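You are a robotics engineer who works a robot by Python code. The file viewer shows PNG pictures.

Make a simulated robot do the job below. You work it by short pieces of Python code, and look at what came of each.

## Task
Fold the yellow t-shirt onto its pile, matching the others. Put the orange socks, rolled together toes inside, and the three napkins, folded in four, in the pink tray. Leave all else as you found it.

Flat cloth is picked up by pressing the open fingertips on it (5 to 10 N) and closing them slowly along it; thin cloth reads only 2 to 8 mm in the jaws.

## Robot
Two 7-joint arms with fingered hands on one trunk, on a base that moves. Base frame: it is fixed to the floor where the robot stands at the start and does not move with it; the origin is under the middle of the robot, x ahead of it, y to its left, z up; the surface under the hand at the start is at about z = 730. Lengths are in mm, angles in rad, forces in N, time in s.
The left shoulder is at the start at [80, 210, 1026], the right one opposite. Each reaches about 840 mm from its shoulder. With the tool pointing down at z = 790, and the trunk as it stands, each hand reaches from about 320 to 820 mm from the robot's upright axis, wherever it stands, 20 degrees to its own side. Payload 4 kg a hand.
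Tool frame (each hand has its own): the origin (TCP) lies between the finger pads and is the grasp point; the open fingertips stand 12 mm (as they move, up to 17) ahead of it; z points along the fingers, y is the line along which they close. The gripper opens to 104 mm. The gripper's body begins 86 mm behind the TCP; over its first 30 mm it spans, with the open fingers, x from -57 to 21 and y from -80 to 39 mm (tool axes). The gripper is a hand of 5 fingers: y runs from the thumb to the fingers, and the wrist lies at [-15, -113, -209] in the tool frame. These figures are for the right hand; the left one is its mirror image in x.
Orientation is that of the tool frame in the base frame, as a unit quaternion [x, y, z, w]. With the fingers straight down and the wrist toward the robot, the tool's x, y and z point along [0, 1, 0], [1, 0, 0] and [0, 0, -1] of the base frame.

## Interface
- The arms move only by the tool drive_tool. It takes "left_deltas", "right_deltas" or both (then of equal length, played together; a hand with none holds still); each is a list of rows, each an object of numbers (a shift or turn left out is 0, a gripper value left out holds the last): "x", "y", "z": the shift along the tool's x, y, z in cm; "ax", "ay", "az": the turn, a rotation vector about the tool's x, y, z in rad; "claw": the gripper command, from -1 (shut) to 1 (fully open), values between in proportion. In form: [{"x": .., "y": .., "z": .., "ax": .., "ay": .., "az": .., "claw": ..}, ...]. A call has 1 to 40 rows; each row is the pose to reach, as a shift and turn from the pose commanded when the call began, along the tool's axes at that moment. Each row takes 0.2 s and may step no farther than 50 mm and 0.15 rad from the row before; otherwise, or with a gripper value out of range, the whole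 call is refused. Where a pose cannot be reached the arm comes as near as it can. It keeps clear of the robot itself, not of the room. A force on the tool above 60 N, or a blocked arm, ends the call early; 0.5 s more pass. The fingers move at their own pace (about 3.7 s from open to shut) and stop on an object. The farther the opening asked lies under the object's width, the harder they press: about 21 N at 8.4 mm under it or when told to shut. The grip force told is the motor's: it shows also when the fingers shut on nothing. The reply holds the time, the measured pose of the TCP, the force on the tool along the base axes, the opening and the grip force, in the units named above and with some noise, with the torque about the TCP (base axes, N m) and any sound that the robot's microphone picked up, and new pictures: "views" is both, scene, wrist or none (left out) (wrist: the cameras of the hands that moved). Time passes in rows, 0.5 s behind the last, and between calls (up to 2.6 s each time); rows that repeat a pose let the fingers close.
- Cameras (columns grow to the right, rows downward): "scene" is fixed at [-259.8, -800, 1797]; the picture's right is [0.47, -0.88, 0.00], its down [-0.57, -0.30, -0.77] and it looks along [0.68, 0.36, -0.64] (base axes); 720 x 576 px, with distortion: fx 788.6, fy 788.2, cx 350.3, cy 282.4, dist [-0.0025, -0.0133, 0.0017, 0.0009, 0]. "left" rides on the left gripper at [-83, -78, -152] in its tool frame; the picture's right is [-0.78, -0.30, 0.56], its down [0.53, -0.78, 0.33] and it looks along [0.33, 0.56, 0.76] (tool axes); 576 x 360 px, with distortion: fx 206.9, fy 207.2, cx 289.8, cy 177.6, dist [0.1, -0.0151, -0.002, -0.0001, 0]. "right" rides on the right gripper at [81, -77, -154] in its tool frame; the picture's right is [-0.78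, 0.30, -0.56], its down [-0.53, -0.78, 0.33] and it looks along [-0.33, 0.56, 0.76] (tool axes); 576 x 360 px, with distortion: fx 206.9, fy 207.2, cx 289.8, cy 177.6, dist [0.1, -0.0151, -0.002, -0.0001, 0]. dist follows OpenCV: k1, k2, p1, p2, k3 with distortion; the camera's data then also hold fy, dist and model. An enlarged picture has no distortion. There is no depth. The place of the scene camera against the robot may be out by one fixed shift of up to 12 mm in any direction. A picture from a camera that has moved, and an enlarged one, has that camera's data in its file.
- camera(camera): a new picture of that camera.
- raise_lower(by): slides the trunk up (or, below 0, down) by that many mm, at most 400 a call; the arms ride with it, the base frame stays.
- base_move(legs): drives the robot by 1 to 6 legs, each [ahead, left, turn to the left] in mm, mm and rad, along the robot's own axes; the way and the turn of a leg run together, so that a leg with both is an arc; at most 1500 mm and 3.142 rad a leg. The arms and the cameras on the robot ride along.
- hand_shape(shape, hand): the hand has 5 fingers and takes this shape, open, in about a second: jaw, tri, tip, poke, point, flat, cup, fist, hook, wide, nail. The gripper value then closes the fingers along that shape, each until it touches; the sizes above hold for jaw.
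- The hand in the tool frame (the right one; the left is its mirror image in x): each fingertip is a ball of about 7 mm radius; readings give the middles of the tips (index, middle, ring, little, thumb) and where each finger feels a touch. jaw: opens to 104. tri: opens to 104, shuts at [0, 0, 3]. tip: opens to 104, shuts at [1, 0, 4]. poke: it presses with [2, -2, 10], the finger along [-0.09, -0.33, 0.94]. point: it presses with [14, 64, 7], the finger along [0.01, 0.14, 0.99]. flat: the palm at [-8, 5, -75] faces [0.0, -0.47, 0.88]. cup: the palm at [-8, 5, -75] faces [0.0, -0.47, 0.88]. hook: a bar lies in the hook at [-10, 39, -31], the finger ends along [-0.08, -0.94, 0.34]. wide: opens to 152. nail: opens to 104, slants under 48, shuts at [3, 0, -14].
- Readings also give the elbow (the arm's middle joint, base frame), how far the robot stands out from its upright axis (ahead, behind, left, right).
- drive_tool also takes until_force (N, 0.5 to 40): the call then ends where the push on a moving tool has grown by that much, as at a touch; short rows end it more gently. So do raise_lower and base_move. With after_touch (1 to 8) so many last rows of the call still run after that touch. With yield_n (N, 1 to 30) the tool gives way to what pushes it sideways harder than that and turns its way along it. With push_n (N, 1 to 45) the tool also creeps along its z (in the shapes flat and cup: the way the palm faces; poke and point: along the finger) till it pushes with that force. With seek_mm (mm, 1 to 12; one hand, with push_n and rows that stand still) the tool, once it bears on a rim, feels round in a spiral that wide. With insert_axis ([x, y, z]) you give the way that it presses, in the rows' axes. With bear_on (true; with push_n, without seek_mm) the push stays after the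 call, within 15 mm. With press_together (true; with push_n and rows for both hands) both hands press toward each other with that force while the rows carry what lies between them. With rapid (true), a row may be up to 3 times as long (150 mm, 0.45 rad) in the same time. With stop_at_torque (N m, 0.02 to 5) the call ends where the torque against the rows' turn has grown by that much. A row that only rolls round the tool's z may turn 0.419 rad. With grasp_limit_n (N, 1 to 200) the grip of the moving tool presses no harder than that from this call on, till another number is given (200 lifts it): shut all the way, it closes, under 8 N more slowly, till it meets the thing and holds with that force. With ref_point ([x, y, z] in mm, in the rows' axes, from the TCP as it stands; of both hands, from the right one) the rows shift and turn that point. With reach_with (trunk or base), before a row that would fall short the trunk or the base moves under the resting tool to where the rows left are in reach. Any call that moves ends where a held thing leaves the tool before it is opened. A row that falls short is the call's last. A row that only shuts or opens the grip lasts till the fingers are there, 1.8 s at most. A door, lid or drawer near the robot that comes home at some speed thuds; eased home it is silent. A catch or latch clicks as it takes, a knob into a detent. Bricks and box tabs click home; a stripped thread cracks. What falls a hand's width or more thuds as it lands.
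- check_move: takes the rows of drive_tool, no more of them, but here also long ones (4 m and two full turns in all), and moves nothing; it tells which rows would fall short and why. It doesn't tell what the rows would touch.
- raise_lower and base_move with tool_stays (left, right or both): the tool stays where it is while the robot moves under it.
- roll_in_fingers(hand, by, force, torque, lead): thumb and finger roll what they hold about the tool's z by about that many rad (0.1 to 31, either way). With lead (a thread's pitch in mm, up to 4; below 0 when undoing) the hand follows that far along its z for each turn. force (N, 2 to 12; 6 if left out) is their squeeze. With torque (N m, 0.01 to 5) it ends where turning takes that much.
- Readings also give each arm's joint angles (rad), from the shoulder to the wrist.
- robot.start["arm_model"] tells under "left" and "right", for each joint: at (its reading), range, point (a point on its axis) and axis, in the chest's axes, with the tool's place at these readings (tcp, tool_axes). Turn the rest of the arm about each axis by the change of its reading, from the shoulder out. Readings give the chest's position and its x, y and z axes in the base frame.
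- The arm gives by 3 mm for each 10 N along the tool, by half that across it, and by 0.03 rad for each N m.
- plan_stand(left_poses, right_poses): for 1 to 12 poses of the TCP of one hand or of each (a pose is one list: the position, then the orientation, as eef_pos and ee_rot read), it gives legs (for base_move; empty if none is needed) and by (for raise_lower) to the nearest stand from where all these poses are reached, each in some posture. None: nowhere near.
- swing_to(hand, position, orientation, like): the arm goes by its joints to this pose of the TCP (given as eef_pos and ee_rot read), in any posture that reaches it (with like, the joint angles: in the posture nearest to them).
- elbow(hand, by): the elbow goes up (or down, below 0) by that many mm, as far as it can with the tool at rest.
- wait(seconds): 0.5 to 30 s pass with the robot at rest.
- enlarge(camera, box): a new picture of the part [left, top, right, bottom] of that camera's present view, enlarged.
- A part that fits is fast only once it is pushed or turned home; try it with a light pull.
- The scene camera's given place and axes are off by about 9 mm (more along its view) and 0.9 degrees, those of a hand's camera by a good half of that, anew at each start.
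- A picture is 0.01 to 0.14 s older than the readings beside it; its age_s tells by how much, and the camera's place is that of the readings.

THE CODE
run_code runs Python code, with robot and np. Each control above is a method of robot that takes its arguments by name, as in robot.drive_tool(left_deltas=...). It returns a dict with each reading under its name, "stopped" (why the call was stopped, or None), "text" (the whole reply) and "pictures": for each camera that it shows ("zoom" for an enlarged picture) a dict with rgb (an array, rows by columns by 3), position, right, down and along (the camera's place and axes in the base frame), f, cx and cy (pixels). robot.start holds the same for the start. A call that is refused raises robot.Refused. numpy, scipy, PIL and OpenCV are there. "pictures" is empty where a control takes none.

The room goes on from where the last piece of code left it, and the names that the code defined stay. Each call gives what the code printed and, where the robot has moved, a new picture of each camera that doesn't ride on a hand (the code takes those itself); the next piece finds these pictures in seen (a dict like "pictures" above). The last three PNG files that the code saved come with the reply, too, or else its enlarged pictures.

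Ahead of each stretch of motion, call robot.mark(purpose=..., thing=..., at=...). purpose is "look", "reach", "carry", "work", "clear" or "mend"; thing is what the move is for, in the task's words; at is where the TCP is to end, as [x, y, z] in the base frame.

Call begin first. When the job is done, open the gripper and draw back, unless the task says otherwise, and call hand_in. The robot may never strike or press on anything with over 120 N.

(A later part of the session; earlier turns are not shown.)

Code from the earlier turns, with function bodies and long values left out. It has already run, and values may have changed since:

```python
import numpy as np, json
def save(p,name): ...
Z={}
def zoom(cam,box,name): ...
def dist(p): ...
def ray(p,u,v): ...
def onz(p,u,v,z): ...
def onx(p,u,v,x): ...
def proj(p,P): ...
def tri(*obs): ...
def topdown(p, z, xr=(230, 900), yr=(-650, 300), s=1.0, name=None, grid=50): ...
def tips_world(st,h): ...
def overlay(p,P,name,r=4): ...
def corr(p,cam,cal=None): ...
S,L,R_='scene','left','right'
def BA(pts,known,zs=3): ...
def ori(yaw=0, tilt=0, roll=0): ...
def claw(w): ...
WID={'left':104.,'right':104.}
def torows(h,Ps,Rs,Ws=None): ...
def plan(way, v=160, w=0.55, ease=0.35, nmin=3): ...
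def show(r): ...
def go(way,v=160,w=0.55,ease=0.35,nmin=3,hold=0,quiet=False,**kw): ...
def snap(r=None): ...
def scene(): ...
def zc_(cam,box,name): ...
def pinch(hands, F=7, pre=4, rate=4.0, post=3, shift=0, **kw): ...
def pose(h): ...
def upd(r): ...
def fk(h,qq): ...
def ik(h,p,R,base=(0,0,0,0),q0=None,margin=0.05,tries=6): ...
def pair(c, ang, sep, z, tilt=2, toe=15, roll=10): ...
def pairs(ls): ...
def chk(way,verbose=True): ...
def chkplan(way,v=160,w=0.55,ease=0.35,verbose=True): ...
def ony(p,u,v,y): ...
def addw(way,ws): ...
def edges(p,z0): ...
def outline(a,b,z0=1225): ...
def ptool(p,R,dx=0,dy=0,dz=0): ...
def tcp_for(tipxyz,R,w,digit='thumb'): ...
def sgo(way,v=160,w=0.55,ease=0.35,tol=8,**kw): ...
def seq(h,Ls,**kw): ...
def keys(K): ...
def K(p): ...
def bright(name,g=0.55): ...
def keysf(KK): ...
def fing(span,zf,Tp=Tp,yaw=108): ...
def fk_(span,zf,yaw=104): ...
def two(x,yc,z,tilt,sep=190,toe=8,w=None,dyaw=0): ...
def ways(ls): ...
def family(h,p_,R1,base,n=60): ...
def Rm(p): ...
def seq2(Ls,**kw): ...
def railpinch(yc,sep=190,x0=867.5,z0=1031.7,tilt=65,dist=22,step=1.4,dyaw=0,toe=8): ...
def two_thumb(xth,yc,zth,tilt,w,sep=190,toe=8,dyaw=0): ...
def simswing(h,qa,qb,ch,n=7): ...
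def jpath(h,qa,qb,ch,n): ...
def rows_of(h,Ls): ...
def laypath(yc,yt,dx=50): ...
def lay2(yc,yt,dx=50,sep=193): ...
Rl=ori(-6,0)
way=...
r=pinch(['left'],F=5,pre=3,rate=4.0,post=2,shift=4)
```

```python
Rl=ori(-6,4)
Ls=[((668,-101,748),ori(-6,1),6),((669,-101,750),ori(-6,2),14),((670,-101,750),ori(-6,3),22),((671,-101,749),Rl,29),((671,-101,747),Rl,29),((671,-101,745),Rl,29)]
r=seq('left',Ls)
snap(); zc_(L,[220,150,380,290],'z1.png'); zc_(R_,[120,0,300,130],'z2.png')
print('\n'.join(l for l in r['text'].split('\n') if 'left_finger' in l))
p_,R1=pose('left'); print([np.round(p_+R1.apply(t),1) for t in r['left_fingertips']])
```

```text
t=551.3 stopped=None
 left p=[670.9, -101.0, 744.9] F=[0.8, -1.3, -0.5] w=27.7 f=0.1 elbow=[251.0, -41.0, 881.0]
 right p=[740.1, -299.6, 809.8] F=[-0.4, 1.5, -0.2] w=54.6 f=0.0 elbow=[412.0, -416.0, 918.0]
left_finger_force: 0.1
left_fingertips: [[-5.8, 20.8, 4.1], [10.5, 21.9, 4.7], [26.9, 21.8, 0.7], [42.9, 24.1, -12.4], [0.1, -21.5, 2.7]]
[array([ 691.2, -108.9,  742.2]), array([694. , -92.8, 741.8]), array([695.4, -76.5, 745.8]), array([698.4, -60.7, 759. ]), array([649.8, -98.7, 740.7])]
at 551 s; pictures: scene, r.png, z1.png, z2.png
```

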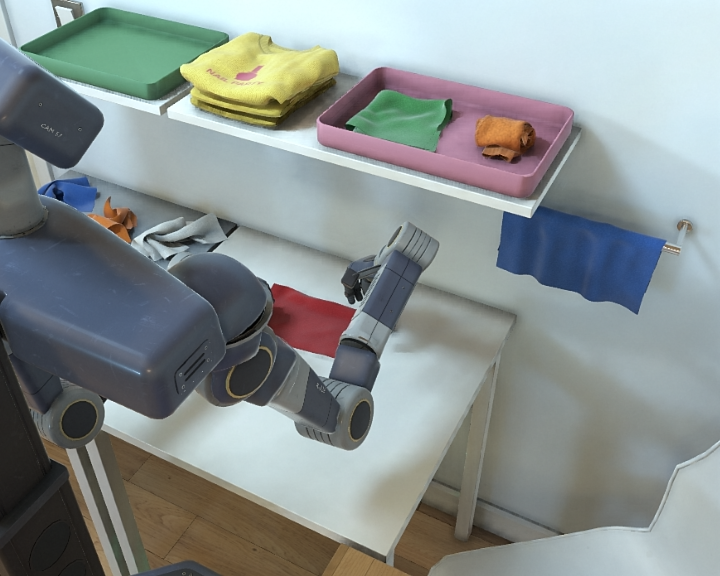

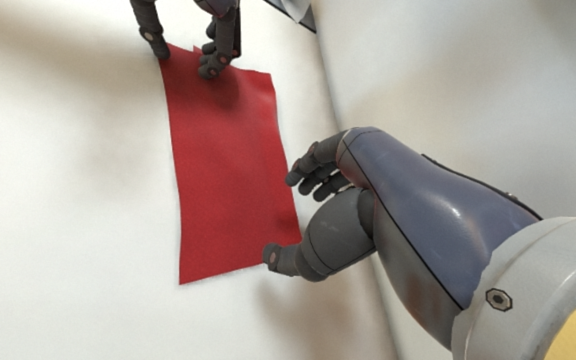

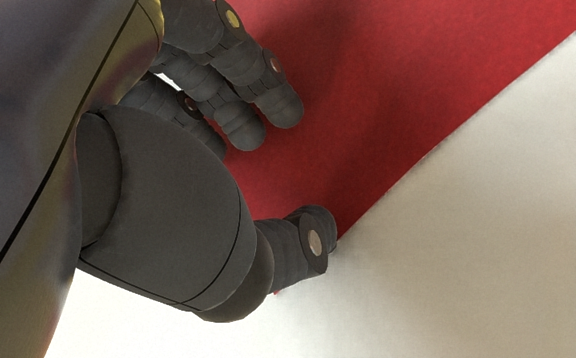

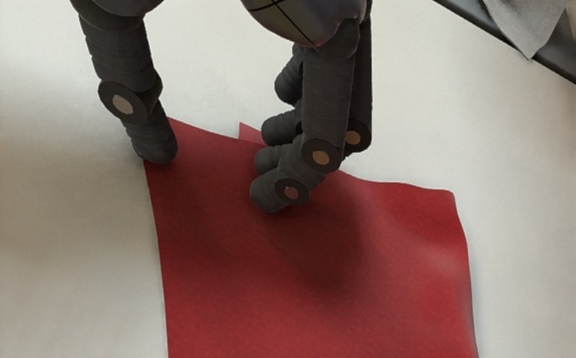

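```python
print('bottom corner',onz(Z['z2.png'],240,122,731),'top edge',onz(Z['z1.png'],337,242,731),onz(Z['z2.png'],146,165,731))
WID['left']=28.
r=pinch(['left'],F=8,pre=3,rate=3.5,post=2,shift=14)
print('\n'.join(l for l in r['text'].split('\n') if 'left_finger' in l))
snap(); zc_(L,[220,150,380,290],'z1.png'); zc_(R_,[120,0,300,130],'z2.png')
```

```text
bottom corner [682.03 -56.84 731.  ] top edge [ 644.85 -101.98  731.  ] [ 645.27 -100.94  731.  ]
t=553.2 stopped=stopped in row 7 (left hand): the held thing left the tool; the commanded pose is now the measured one
 left p=[676.6, -101.6, 741.4] F=[2.0, -1.5, 0.1] w=11.2 f=20.1 elbow=[255.0, -45.0, 882.0]
 right p=[740.2, -299.7, 809.7] F=[-0.3, 1.5, -0.7] w=54.6 f=0.0 elbow=[412.0, -416.0, 918.0]
left_finger_force: 20.1
left_fingertips: [[-6.1, 9.7, 1.8], [11.1, 10.9, 1.7], [27.4, 11.0, 0.2], [42.9, 12.1, -12.1], [-0.2, -0.7, -0.5]]
at 554 s; pictures: scene, r.png, z1.png, z2.png
```

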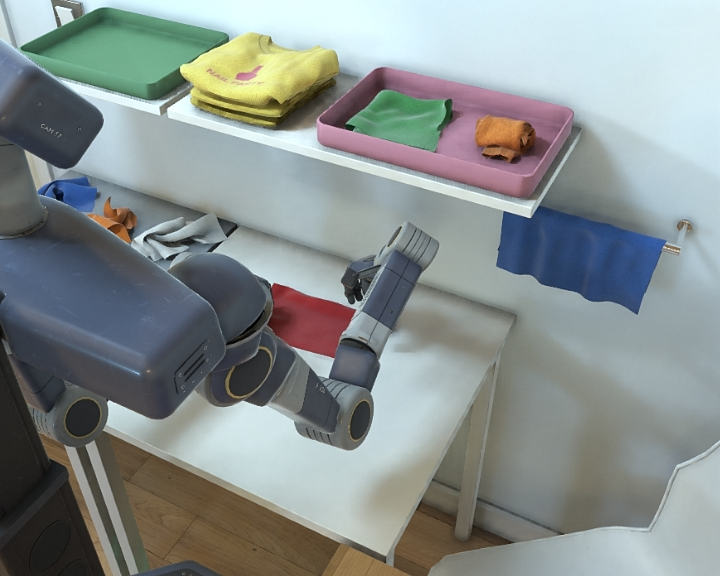

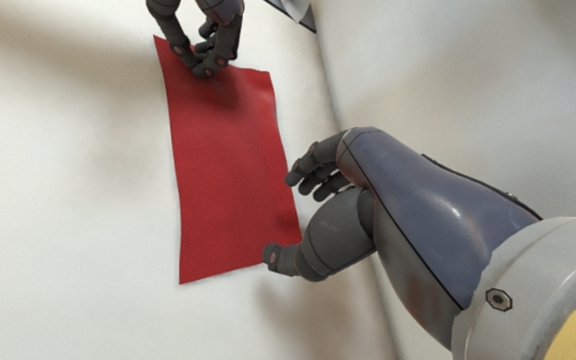

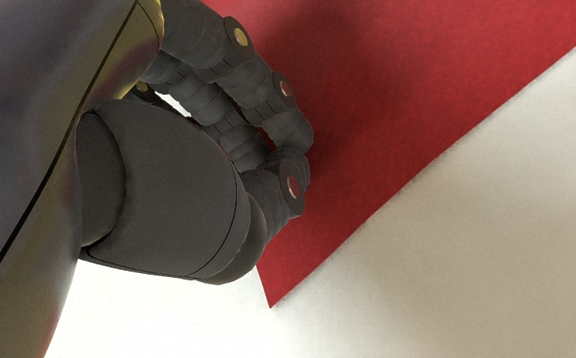

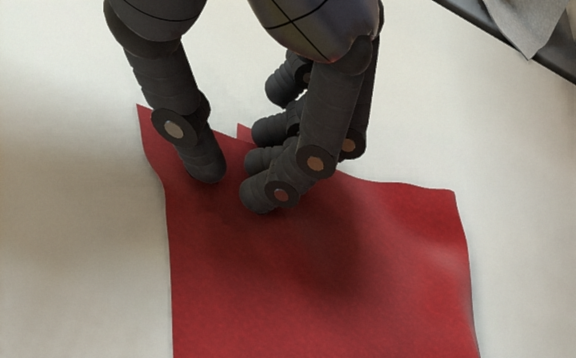

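```python
rr=robot.camera(camera='right')
snap(); zc_(L,[220,150,380,290],'z1.png'); zc_(R_,[120,0,300,130],'z2.png'); topdown(Z['right'],732,(590,830),(-380,-20),2,'td2.png',50)
c=robot.check_move(left_deltas=[dict(x=0.)]); print(c['text'][:900])
```

```text
every row is in reach
left fingertips at the last pose, as now bent (base frame): [[690.0, -109.0, 738.0], [691.0, -92.0, 738.0], [693.0, -75.0, 742.0], [697.0, -60.0, 754.0], [666.0, -100.0, 738.0]]
at 554 s; pictures: scene, z1.png, z2.png, td2.png
```

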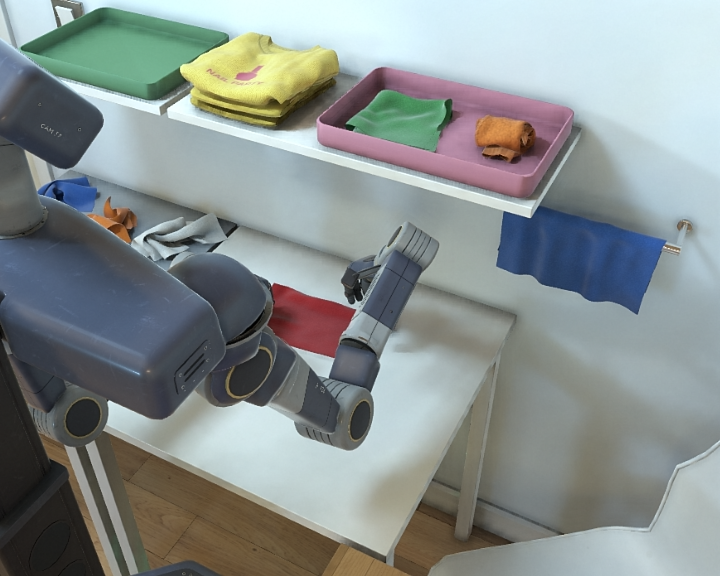

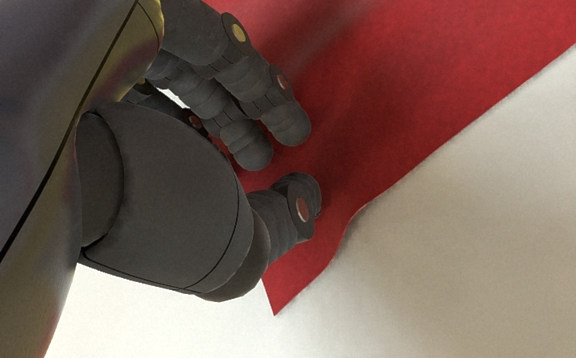

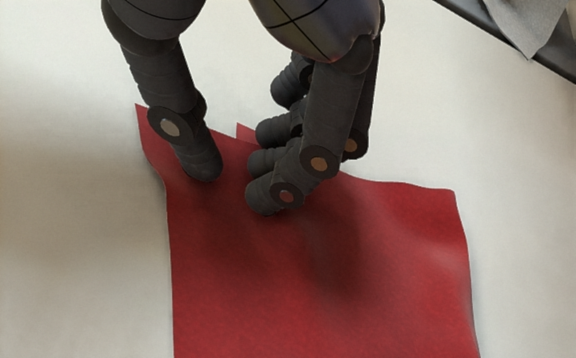

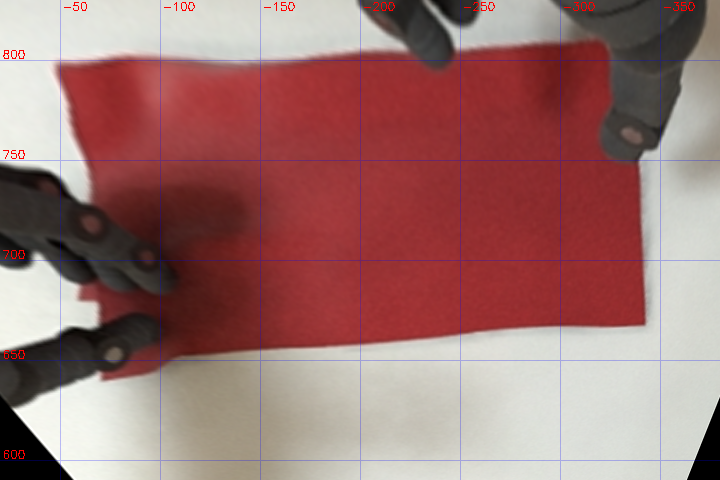

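```python
Rp=ori(100,0,3)
way={'left':[([676,-100,765],ori(-6,4),16),([655,-60,820],ori(-16,9),35),([625,5,870],ori(-26,13),48),([605,35,885],ori(-30,15),50)],
     'right':[([738,-295,808],ori(63,0),54),([720,-250,800],ori(76,0,1),52),([685,-165,785],ori(92,0,2),49),([664,-118,765],Rp,48)]}
print(chk({'right':way['right']+[([664,-118,742],Rp,48),([730,-128,790],Rp,0),([745,-205,790],ori(90,0),56)]}))
robot.mark(purpose="mend",thing="red napkin",at=[664,-118,743])
r=sgo(way,v=140,w=0.6)
snap(); topdown(Z['right'],732,(590,830),(-300,-20),2.5,'td2.png',25); topdown(Z['left'],732,(590,830),(-300,-20),2.5,'td.png',25)
p_,R1=pose('right'); print([np.round(p_+R1.apply(t),1) for t in r['right_fingertips']], r['right_joint angles'])
```

```text
OK
True
t=557.6 stopped=None
 left p=[605.4, 35.9, 884.2] F=[0.7, -1.2, -1.5] w=48.4 f=0.1 elbow=[273.0, 1.0, 870.0]
 right p=[664.4, -118.5, 765.3] F=[-0.6, 0.6, 0.5] w=48.6 f=0.1 elbow=[423.0, -364.0, 920.0]
[array([653.2, -89. , 761.4]), array([669.9, -85.3, 761.6]), array([687. , -82.5, 765.6]), array([700.6, -77.5, 779.6]), array([ 670.5, -149.9,  762. ])] [-0.04, 0.677, -0.469, 1.082, 0.892, -1.466, -1.304]
at 558 s; pictures: scene, r.png, td2.png, td.png
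```

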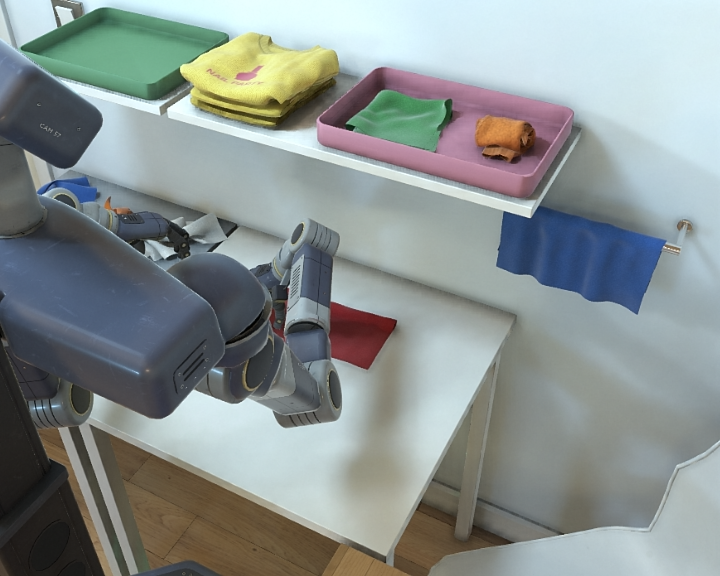

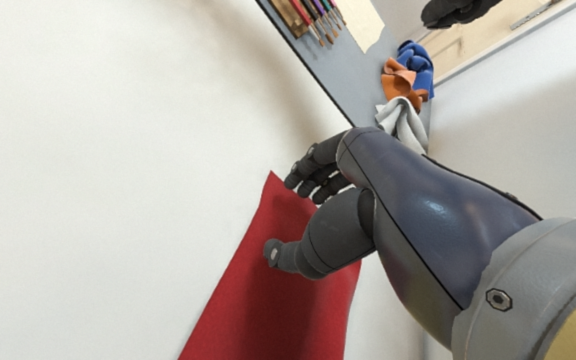

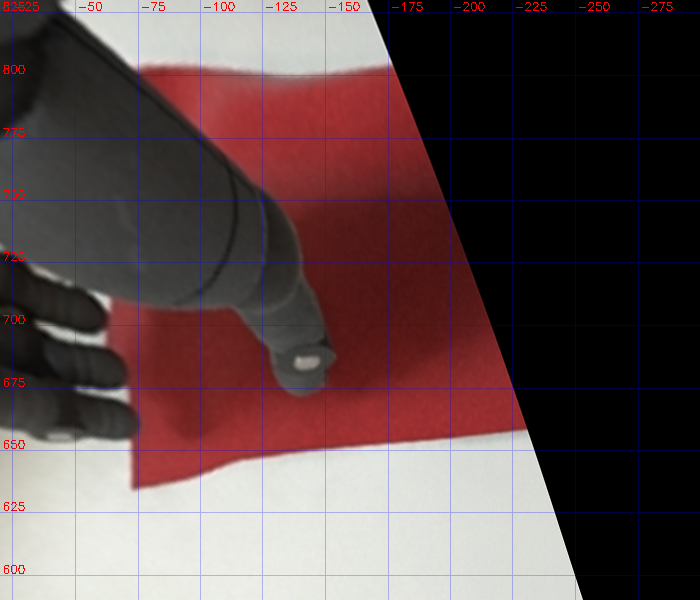

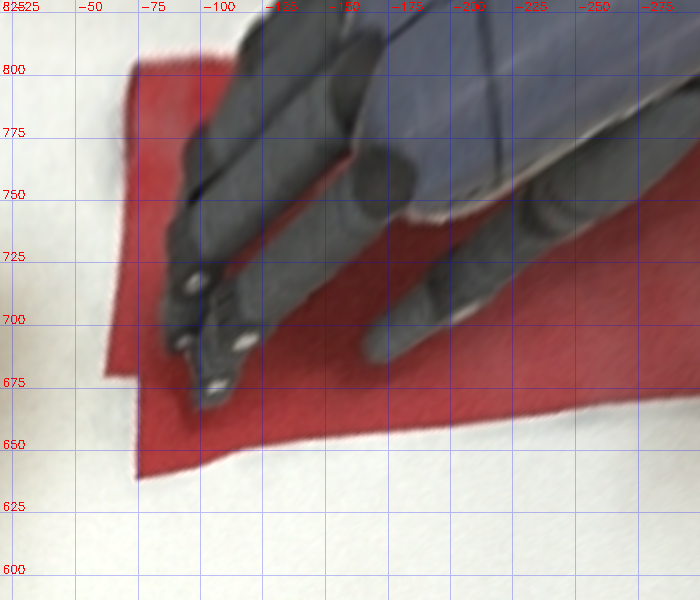

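```python
r=sgo({'right':[([656,-117,747],ori(100,1.5,3),48)]},v=60)
r=pinch(['right'],F=7,pre=3,rate=4.5,post=2)
print('\n'.join(l for l in r['text'].split('\n') if 'right_finger' in l))
snap(); zc_(R_,[200,130,400,330],'z2.png'); topdown(Z['left'],732,(590,830),(-300,-20),2.5,'td.png',25)
```

```text
t=558.7 stopped=None
 left p=[605.4, 36.0, 884.1] F=[0.7, -1.1, -1.5] w=48.4 f=0.1 elbow=[273.0, 1.0, 870.0]
 right p=[656.1, -116.8, 746.3] F=[-1.7, -0.9, 1.1] w=48.6 f=0.0 elbow=[412.0, -365.0, 912.0]
t=563.4 stopped=None
 left p=[605.1, 35.8, 884.1] F=[0.3, -1.0, -2.0] w=48.4 f=0.1 elbow=[273.0, 1.0, 870.0]
 right p=[657.4, -115.4, 741.0] F=[-1.8, 0.5, 6.8] w=5.7 f=21.4 elbow=[412.0, -364.0, 912.0]
right_finger_force: 21.4
right_fingertips: [[7.0, 5.7, 2.5], [-11.1, 8.2, 2.7], [-27.8, 6.0, 1.0], [-42.9, 8.0, -12.3], [-2.7, 4.7, -3.1]]
at 564 s; pictures: scene, r.png, z2.png, td.png
```

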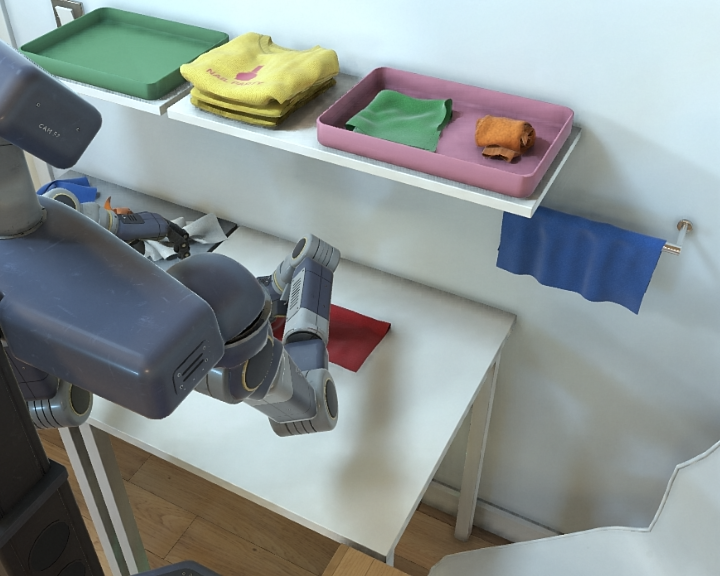

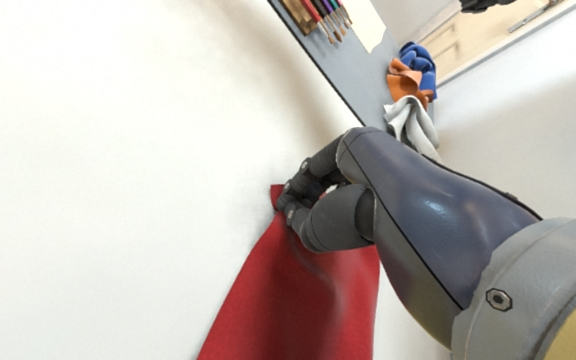

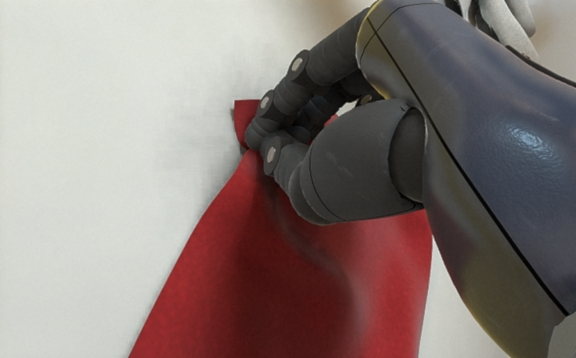

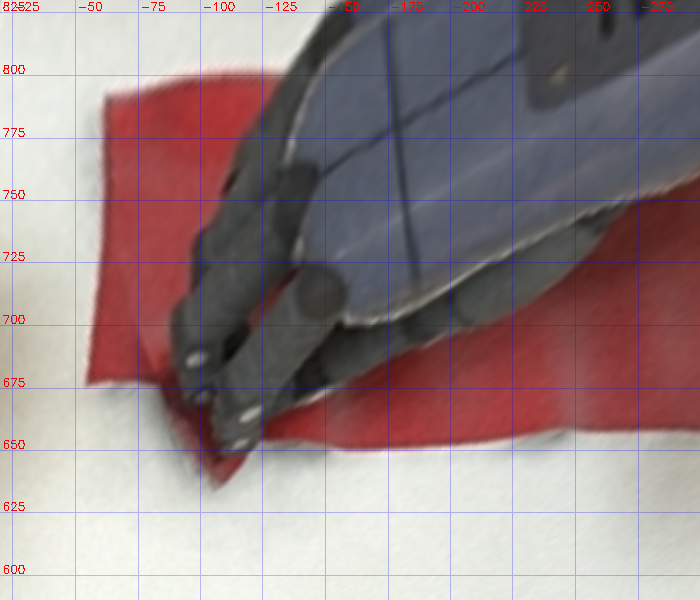

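```python
robot.mark(purpose="mend",thing="red napkin",at=[690,-117,750])
r=sgo({'right':[([662,-117,765],ori(98,1,3)),([695,-122,792],ori(92,0,2)),([735,-128,792],ori(88,0,0))]},v=80)
snap(); topdown(Z['left'],732,(590,860),(-360,-20),2,'td.png',25)
```

```text
t=564.6 stopped=stopped in row 4 (right hand): the held thing left the tool; the commanded pose is now the measured one
 left p=[605.5, 35.8, 884.0] F=[0.5, -2.0, -0.9] w=48.4 f=0.1 elbow=[272.0, 1.0, 870.0]
 right p=[668.7, -119.3, 775.0] F=[-0.4, 0.3, 0.2] w=0.0 f=0.0 elbow=[421.0, -364.0, 918.0]
  ! right off by 69.0 mm 0.148 rad
Traceback (most recent call last):
  File "code256", line 2, in <module>
    r=sgo({'right':[([662,-117,765],ori(98,1,3)),([695,-122,792],ori(92,0,2)),([735,-128,792],ori(88,0,0))]},v=80)
  File "code90", line 9, in sgo
    if r['stopped']: raise RuntimeError(r['stopped'])
                     ^^^^^^^^^^^^^^^^^^^^^^^^^^^^^^^^
RuntimeError: stopped in row 4 (right hand): the held thing left the tool; the commanded pose is now the measured one
at 565 s; pictures: scene
```

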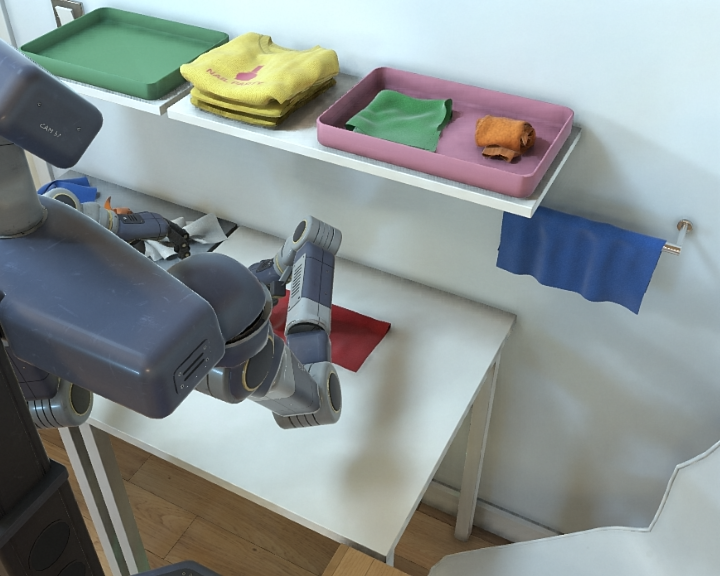

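```python
snap(); zc_(R_,[200,130,400,330],'z2.png'); topdown(Z['left'],732,(590,860),(-360,-20),2,'td.png',25); zc_(L,[270,150,450,290],'z1.png')
```

```text
at 565 s; pictures: z2.png, td.png, z1.png
```

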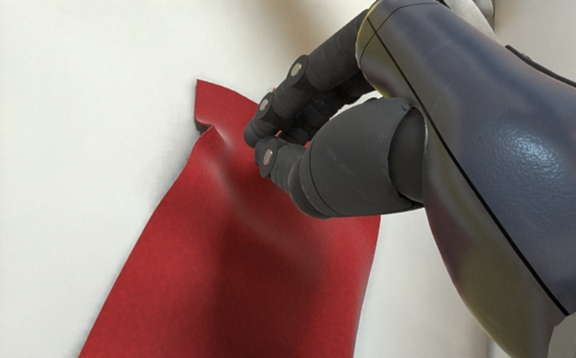

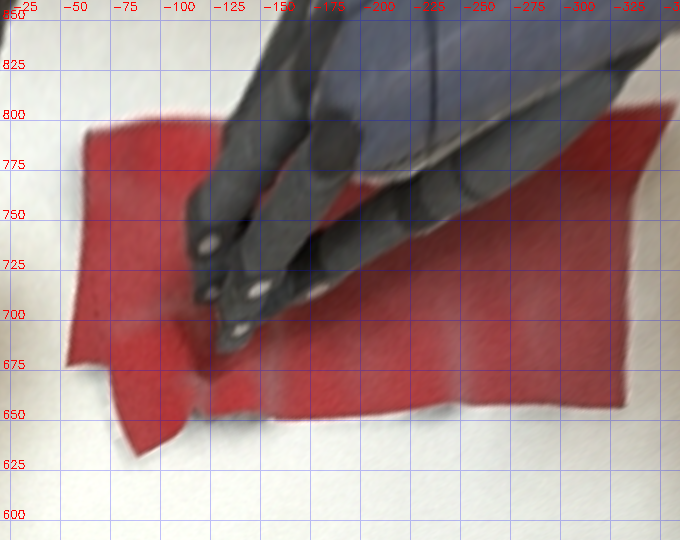

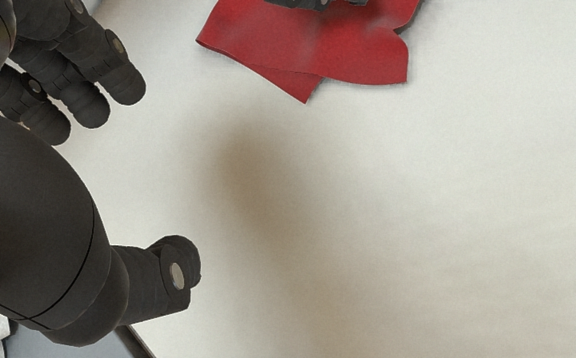

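```python
zc_(L,[360,130,430,190],'z1.png'); bright('z1.png',1.5); zc_(R_,[245,150,305,210],'z2.png'); bright('z2.png',1.5); topdown(Z['right'],731,(600,830),(-260,-30),3,'td2.png',25)
```

```text
at 565 s; pictures: z1.png, z2.png, td2.png
```

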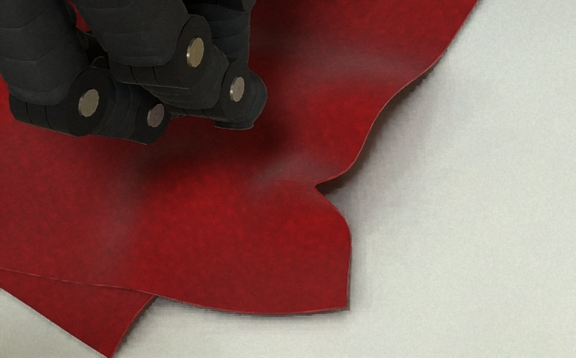

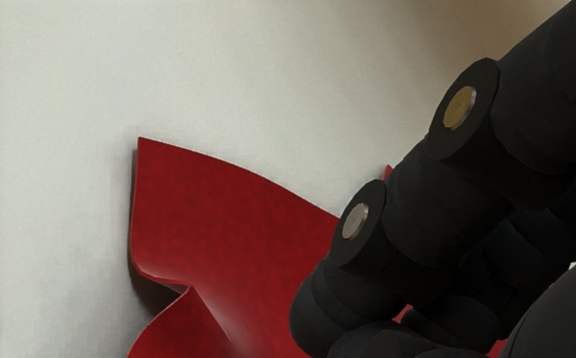

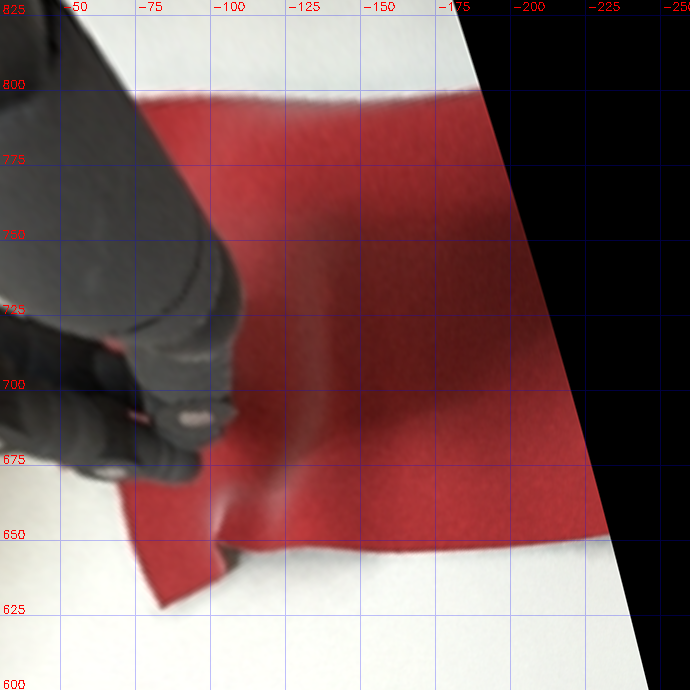

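```python
a,b=Z['z1.png'],Z['z2.png']
print('corner',tri((a,349,310),(b,139,137)))
print('kink',tri((a,316,187),(b,190,286)))
print('pre-kink',tri((a,350,235),(b,135,265)))
zc_(R_,[200,130,400,330],'z3.png'); c=Z['z3.png']
# edge curve in left picture -> intersect with the edge curve in the right picture
ec=np.array([(212,127),(200,138),(193,152),(185,170),(170,188),(160,203),(140,238),(120,275),(100,315)],float)
from scipy.interpolate import interp1d
tt=np.linspace(0,len(ec)-1,200); E=interp1d(np.arange(len(ec)),ec,axis=0)(tt)
for uv in [(345,174),(360,152),(372,125),(390,98),(430,70),(450,42),(475,3)]:
    res=[tri((a,*uv),(c,*e)) for e in E]; k=int(np.argmin([x[1][0] for x in res])); print(uv,res[k],E[k].round())
```

```text
corner (array([627. , -86.4, 735.7]), [0.5, 0.5])
kink (array([ 646. , -109.5,  746.1]), [0.6, 0.6])
pre-kink (array([ 639.2, -105.8,  733.5]), [0.4, 0.4])
(345, 174) (array([ 644.6, -116.7,  742.5]), [0.0, 0.0]) [202. 136.]
(360, 152) (array([ 643.6, -122.4,  744.5]), [0.0, 0.0]) [198. 143.]
(372, 125) (array([ 642.7, -128. ,  748.5]), [0.0, 0.0]) [195. 149.]
(390, 98) (array([ 644.6, -137.7,  746. ]), [0.0, 0.0]) [186. 168.]
(430, 70) (array([ 644.7, -152.2,  738.8]), [0.0, 0.0]) [165. 196.]
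(450, 42) (array([ 644.5, -160.9,  739.1]), [0.0, 0.0]) [155. 212.]
(475, 3) (array([ 644.2, -172.2,  740.6]), [0.0, 0.0]) [142. 235.]
at 565 s; pictures: z3.png
```

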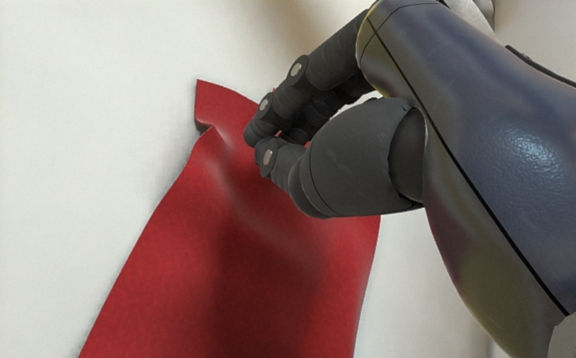

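```python
Rp=ori(98,1,4)
robot.mark(purpose="mend",thing="red napkin",at=[651,-139,742])
r=sgo({'right':[([662,-128,774],ori(98,1,3),30),([654,-137,766],Rp,62),([650.5,-139.5,756],Rp,72),([650.5,-139.5,747],Rp,72)]},v=22)
p_,R1=pose('right'); print([np.round(p_+R1.apply(t),1) for t in r['right_fingertips']])
snap(); zc_(R_,[200,130,400,330],'z2.png'); zc_(L,[340,100,450,190],'z1.png')
```

```text
t=568.4 stopped=None
 left p=[605.3, 35.7, 884.0] F=[0.3, -1.8, -1.2] w=48.4 f=0.0 elbow=[272.0, 1.0, 870.0]
 right p=[650.1, -139.6, 747.0] F=[0.8, 0.8, 1.5] w=72.4 f=0.1 elbow=[394.0, -374.0, 902.0]
[array([638.6, -99. , 743.8]), array([654.5, -95.1, 744.7]), array([671.2, -92.9, 749.7]), array([684.6, -89.8, 763.2]), array([ 656.9, -183.1,  743.5])]
at 568 s; pictures: scene, r.png, z2.png, z1.png
```

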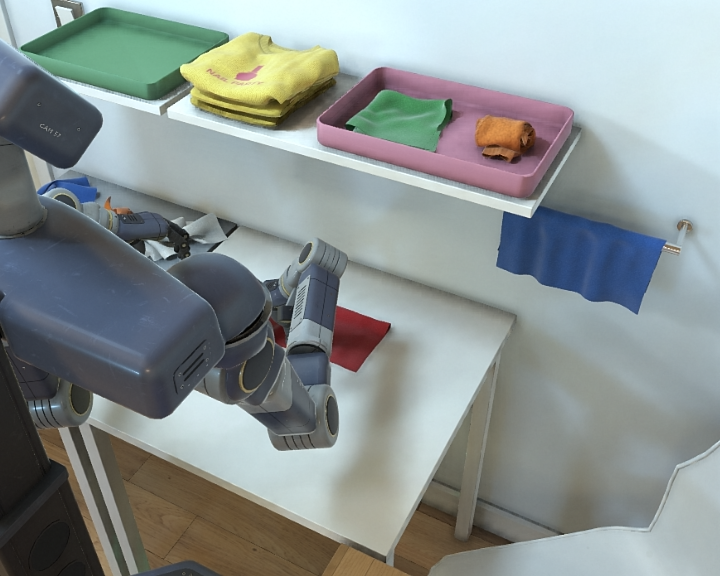

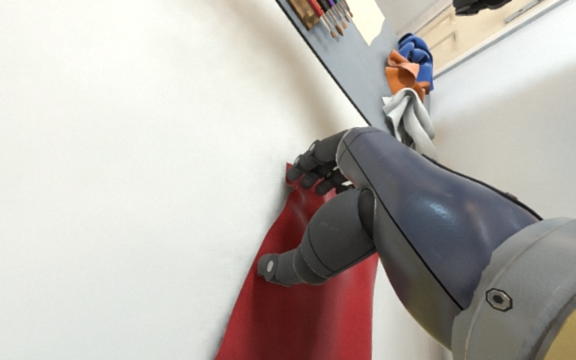

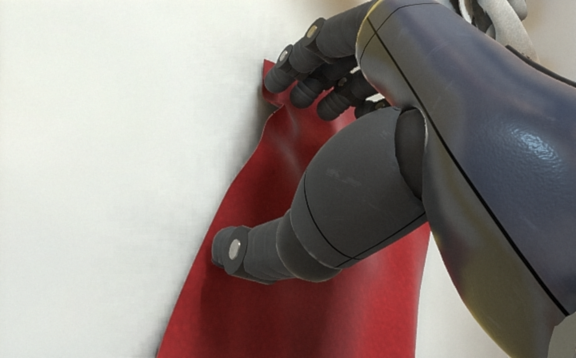

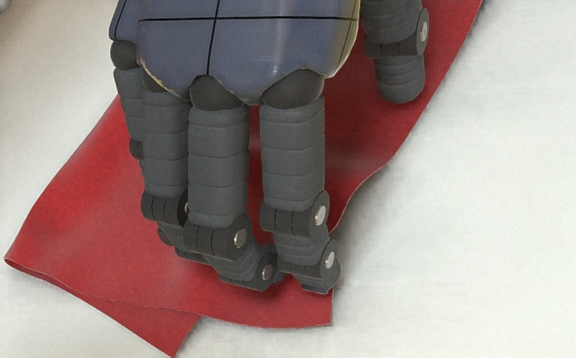

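```python
WID['right']=72.
r=pinch(['right'],F=9,pre=3,rate=3.6,post=2,shift=-12)
print('\n'.join(l for l in r['text'].split('\n') if 'right_finger' in l))
snap(); zc_(R_,[220,150,360,280],'z2.png'); zc_(L,[340,100,450,190],'z1.png'); topdown(Z['left'],732,(590,860),(-360,-20),2,'td.png',25)
```

```text
t=576.5 stopped=None
 left p=[604.9, 35.9, 884.1] F=[0.1, -2.0, -1.0] w=48.4 f=0.1 elbow=[273.0, 1.0, 870.0]
 right p=[653.4, -149.7, 741.7] F=[0.0, 2.3, 9.4] w=8.4 f=21.0 elbow=[392.0, -377.0, 901.0]
right_finger_force: 21.0
right_fingertips: [[5.8, 8.9, 2.6], [-10.3, 10.6, 2.7], [-27.8, 8.6, 0.3], [-42.2, 9.4, -12.1], [0.5, 0.7, -1.0]]
at 577 s; pictures: scene, z2.png, z1.png, td.png
```

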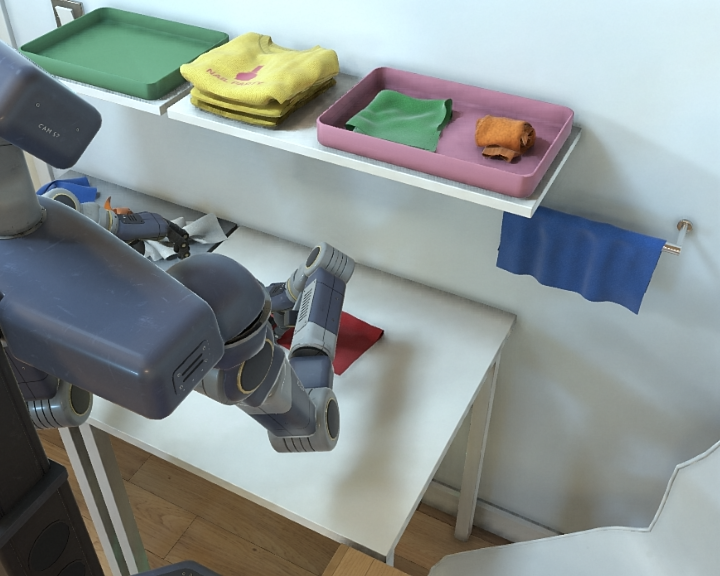

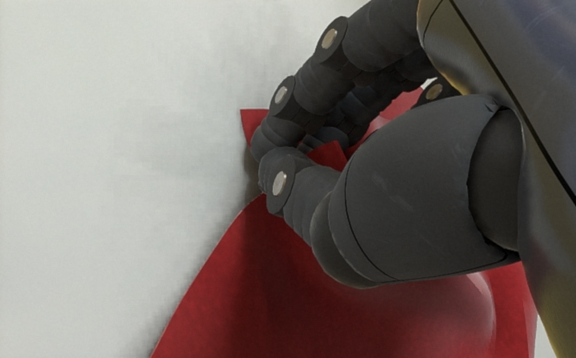

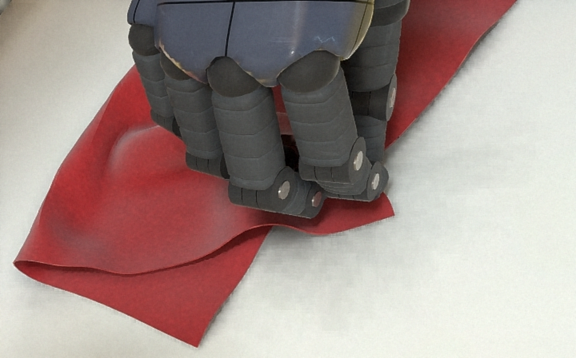

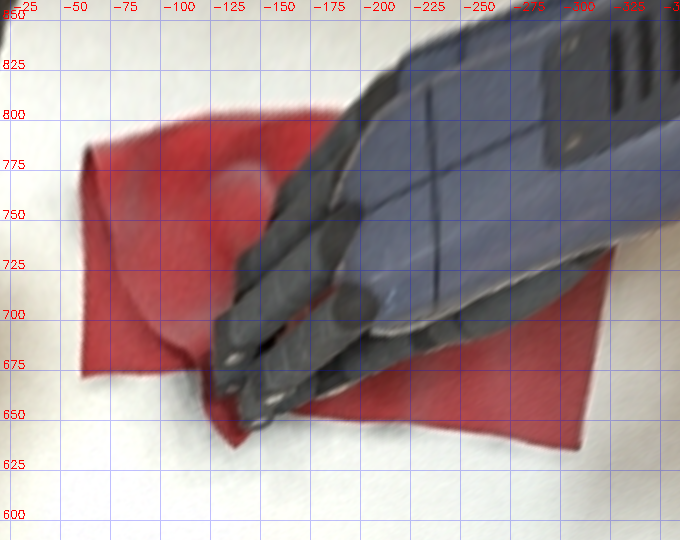

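```python
robot.mark(purpose="mend",thing="red napkin",at=[700,-160,785])
r=go({'right':[([657,-151,762],ori(98,1,4)),([678,-156,782],ori(94,0,2)),([700,-160,786],ori(90,0,0))]},v=60)
snap(); zc_(R_,[200,130,400,330],'z2.png'); zc_(L,[320,70,470,200],'z1.png'); topdown(Z['left'],732,(590,860),(-360,-20),2,'td.png',25)
```

```text
t=578.7 stopped=None
 left p=[605.3, 35.7, 884.0] F=[0.0, -1.4, -0.8] w=48.4 f=0.1 elbow=[272.0, 1.0, 870.0]
 right p=[699.6, -160.7, 784.7] F=[-0.8, -0.7, 1.1] w=6.6 f=20.6 elbow=[437.0, -373.0, 930.0]
at 579 s; pictures: scene, z2.png, z1.png, td.png
```

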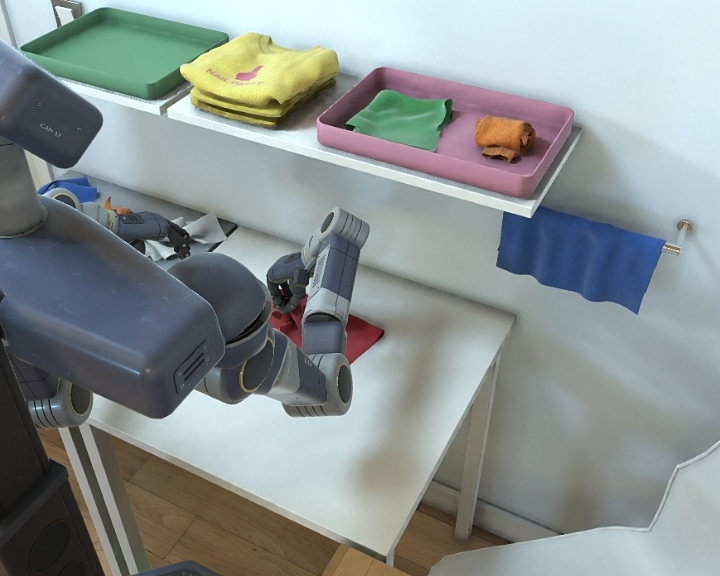

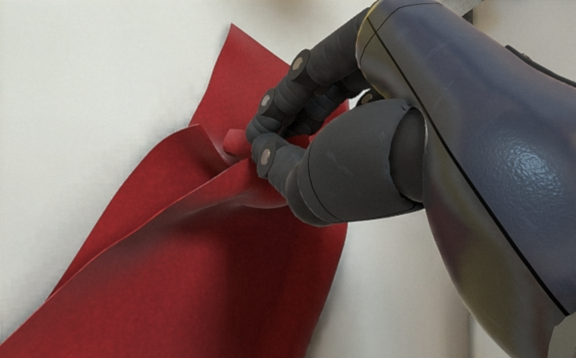

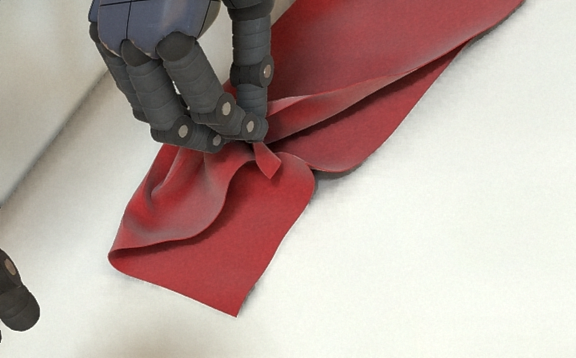

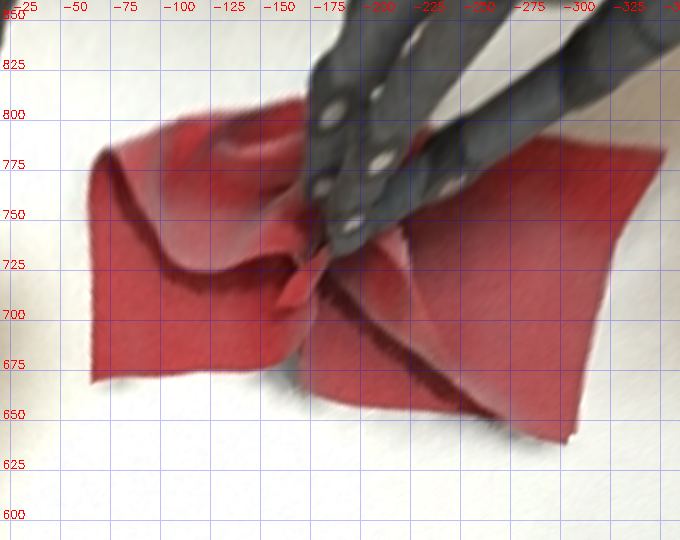

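```python
robot.mark(purpose="mend",thing="red napkin",at=[655,-73,743])
Rl=ori(0,-3)
r=sgo({'left':[([630,-25,820],ori(-15,7),40),([654,-70,768],ori(-2,-2),32),([656,-75,746],Rl,30)]},v=130)
p_,R1=pose('left'); print([np.round(p_+R1.apply(t),1) for t in r['left_fingertips']])
snap(); zc_(L,[220,130,420,310],'z1.png'); topdown(Z['right'],731,(600,830),(-260,-30),3,'td2.png',25)
```

```text
t=581.5 stopped=None
 left p=[656.2, -74.3, 746.2] F=[-0.4, -1.6, -2.1] w=29.9 f=0.0 elbow=[262.0, -42.0, 882.0]
 right p=[699.6, -161.1, 784.8] F=[-0.9, -0.9, 1.1] w=6.6 f=21.1 elbow=[437.0, -373.0, 930.0]
[array([677.6, -80.6, 740.7]), array([678.5, -63.3, 741.2]), array([678.9, -46.2, 745.2]), array([682. , -30.9, 757.4]), array([634.2, -74.2, 743.5])]
at 582 s; pictures: scene, r.png, z1.png, td2.png
```

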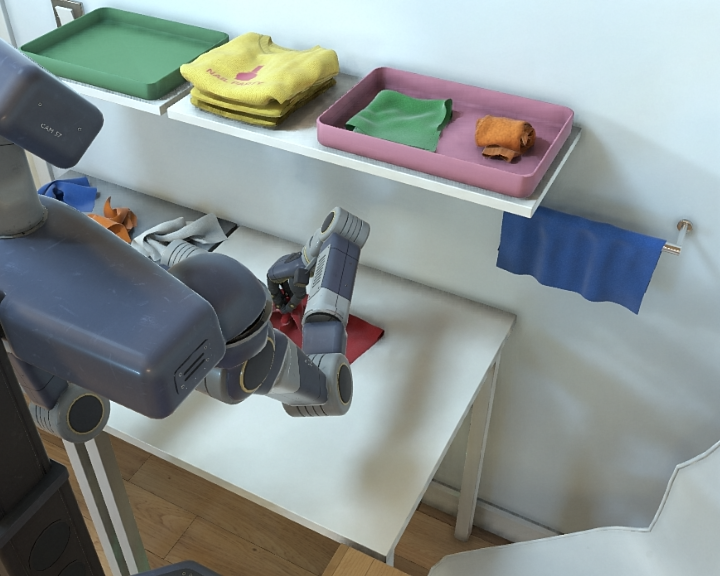

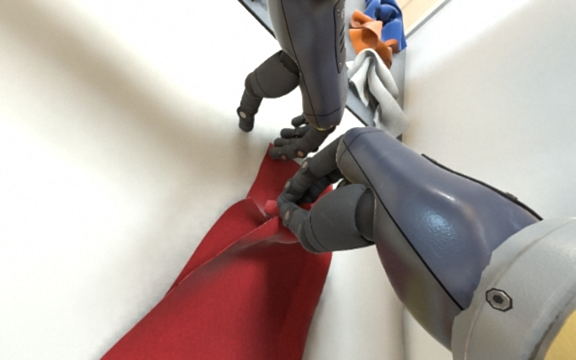

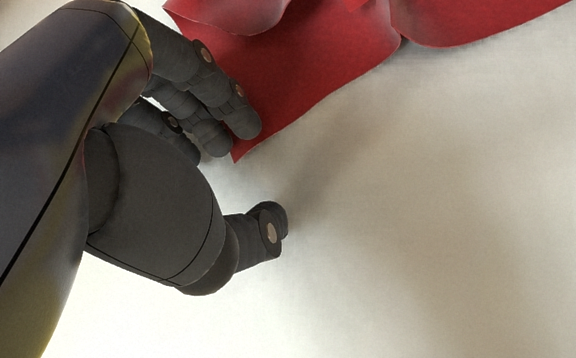

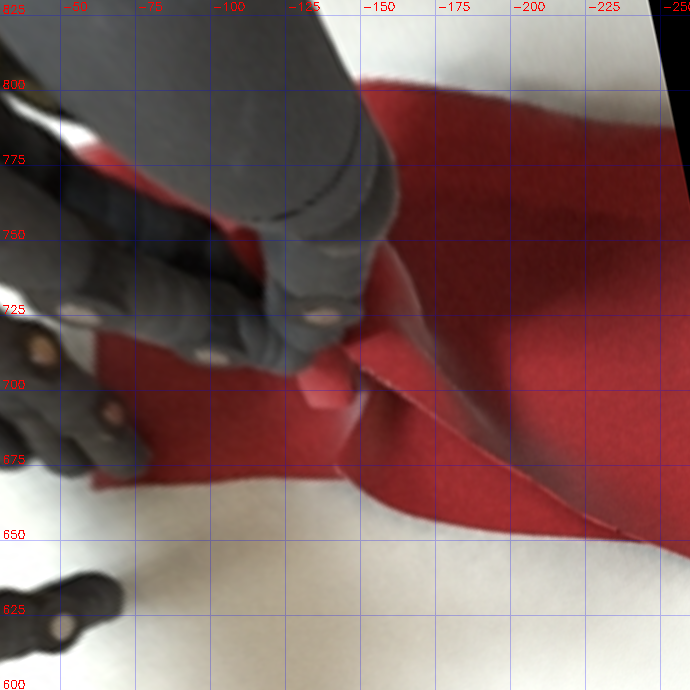

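```python
p0,R0=pose('left')
ts=[0,0,0.06,0.18,0.33,0.5,0.67,0.82,0.94,1]
Ls=[(p0+np.array([14,38,0])*t,ori(-6*t,-3),None) for t in ts]
r=seq('left',Ls,push_n=4)
snap(); zc_(R_,[100,100,400,360],'z2.png'); topdown(Z['right'],731,(600,830),(-260,-10),3,'td2.png',25); topdown(Z['left'],732,(590,860),(-360,-20),2,'td.png',25)
```

```text
t=584.0 stopped=None
 left p=[670.6, -38.1, 744.2] F=[-0.1, -2.6, 6.3] w=30.4 f=0.1 elbow=[278.0, -37.0, 881.0]
 right p=[699.3, -161.2, 785.0] F=[-1.0, -0.9, 1.1] w=6.6 f=20.4 elbow=[437.0, -373.0, 930.0]
at 584 s; pictures: scene, z2.png, td2.png, td.png
```

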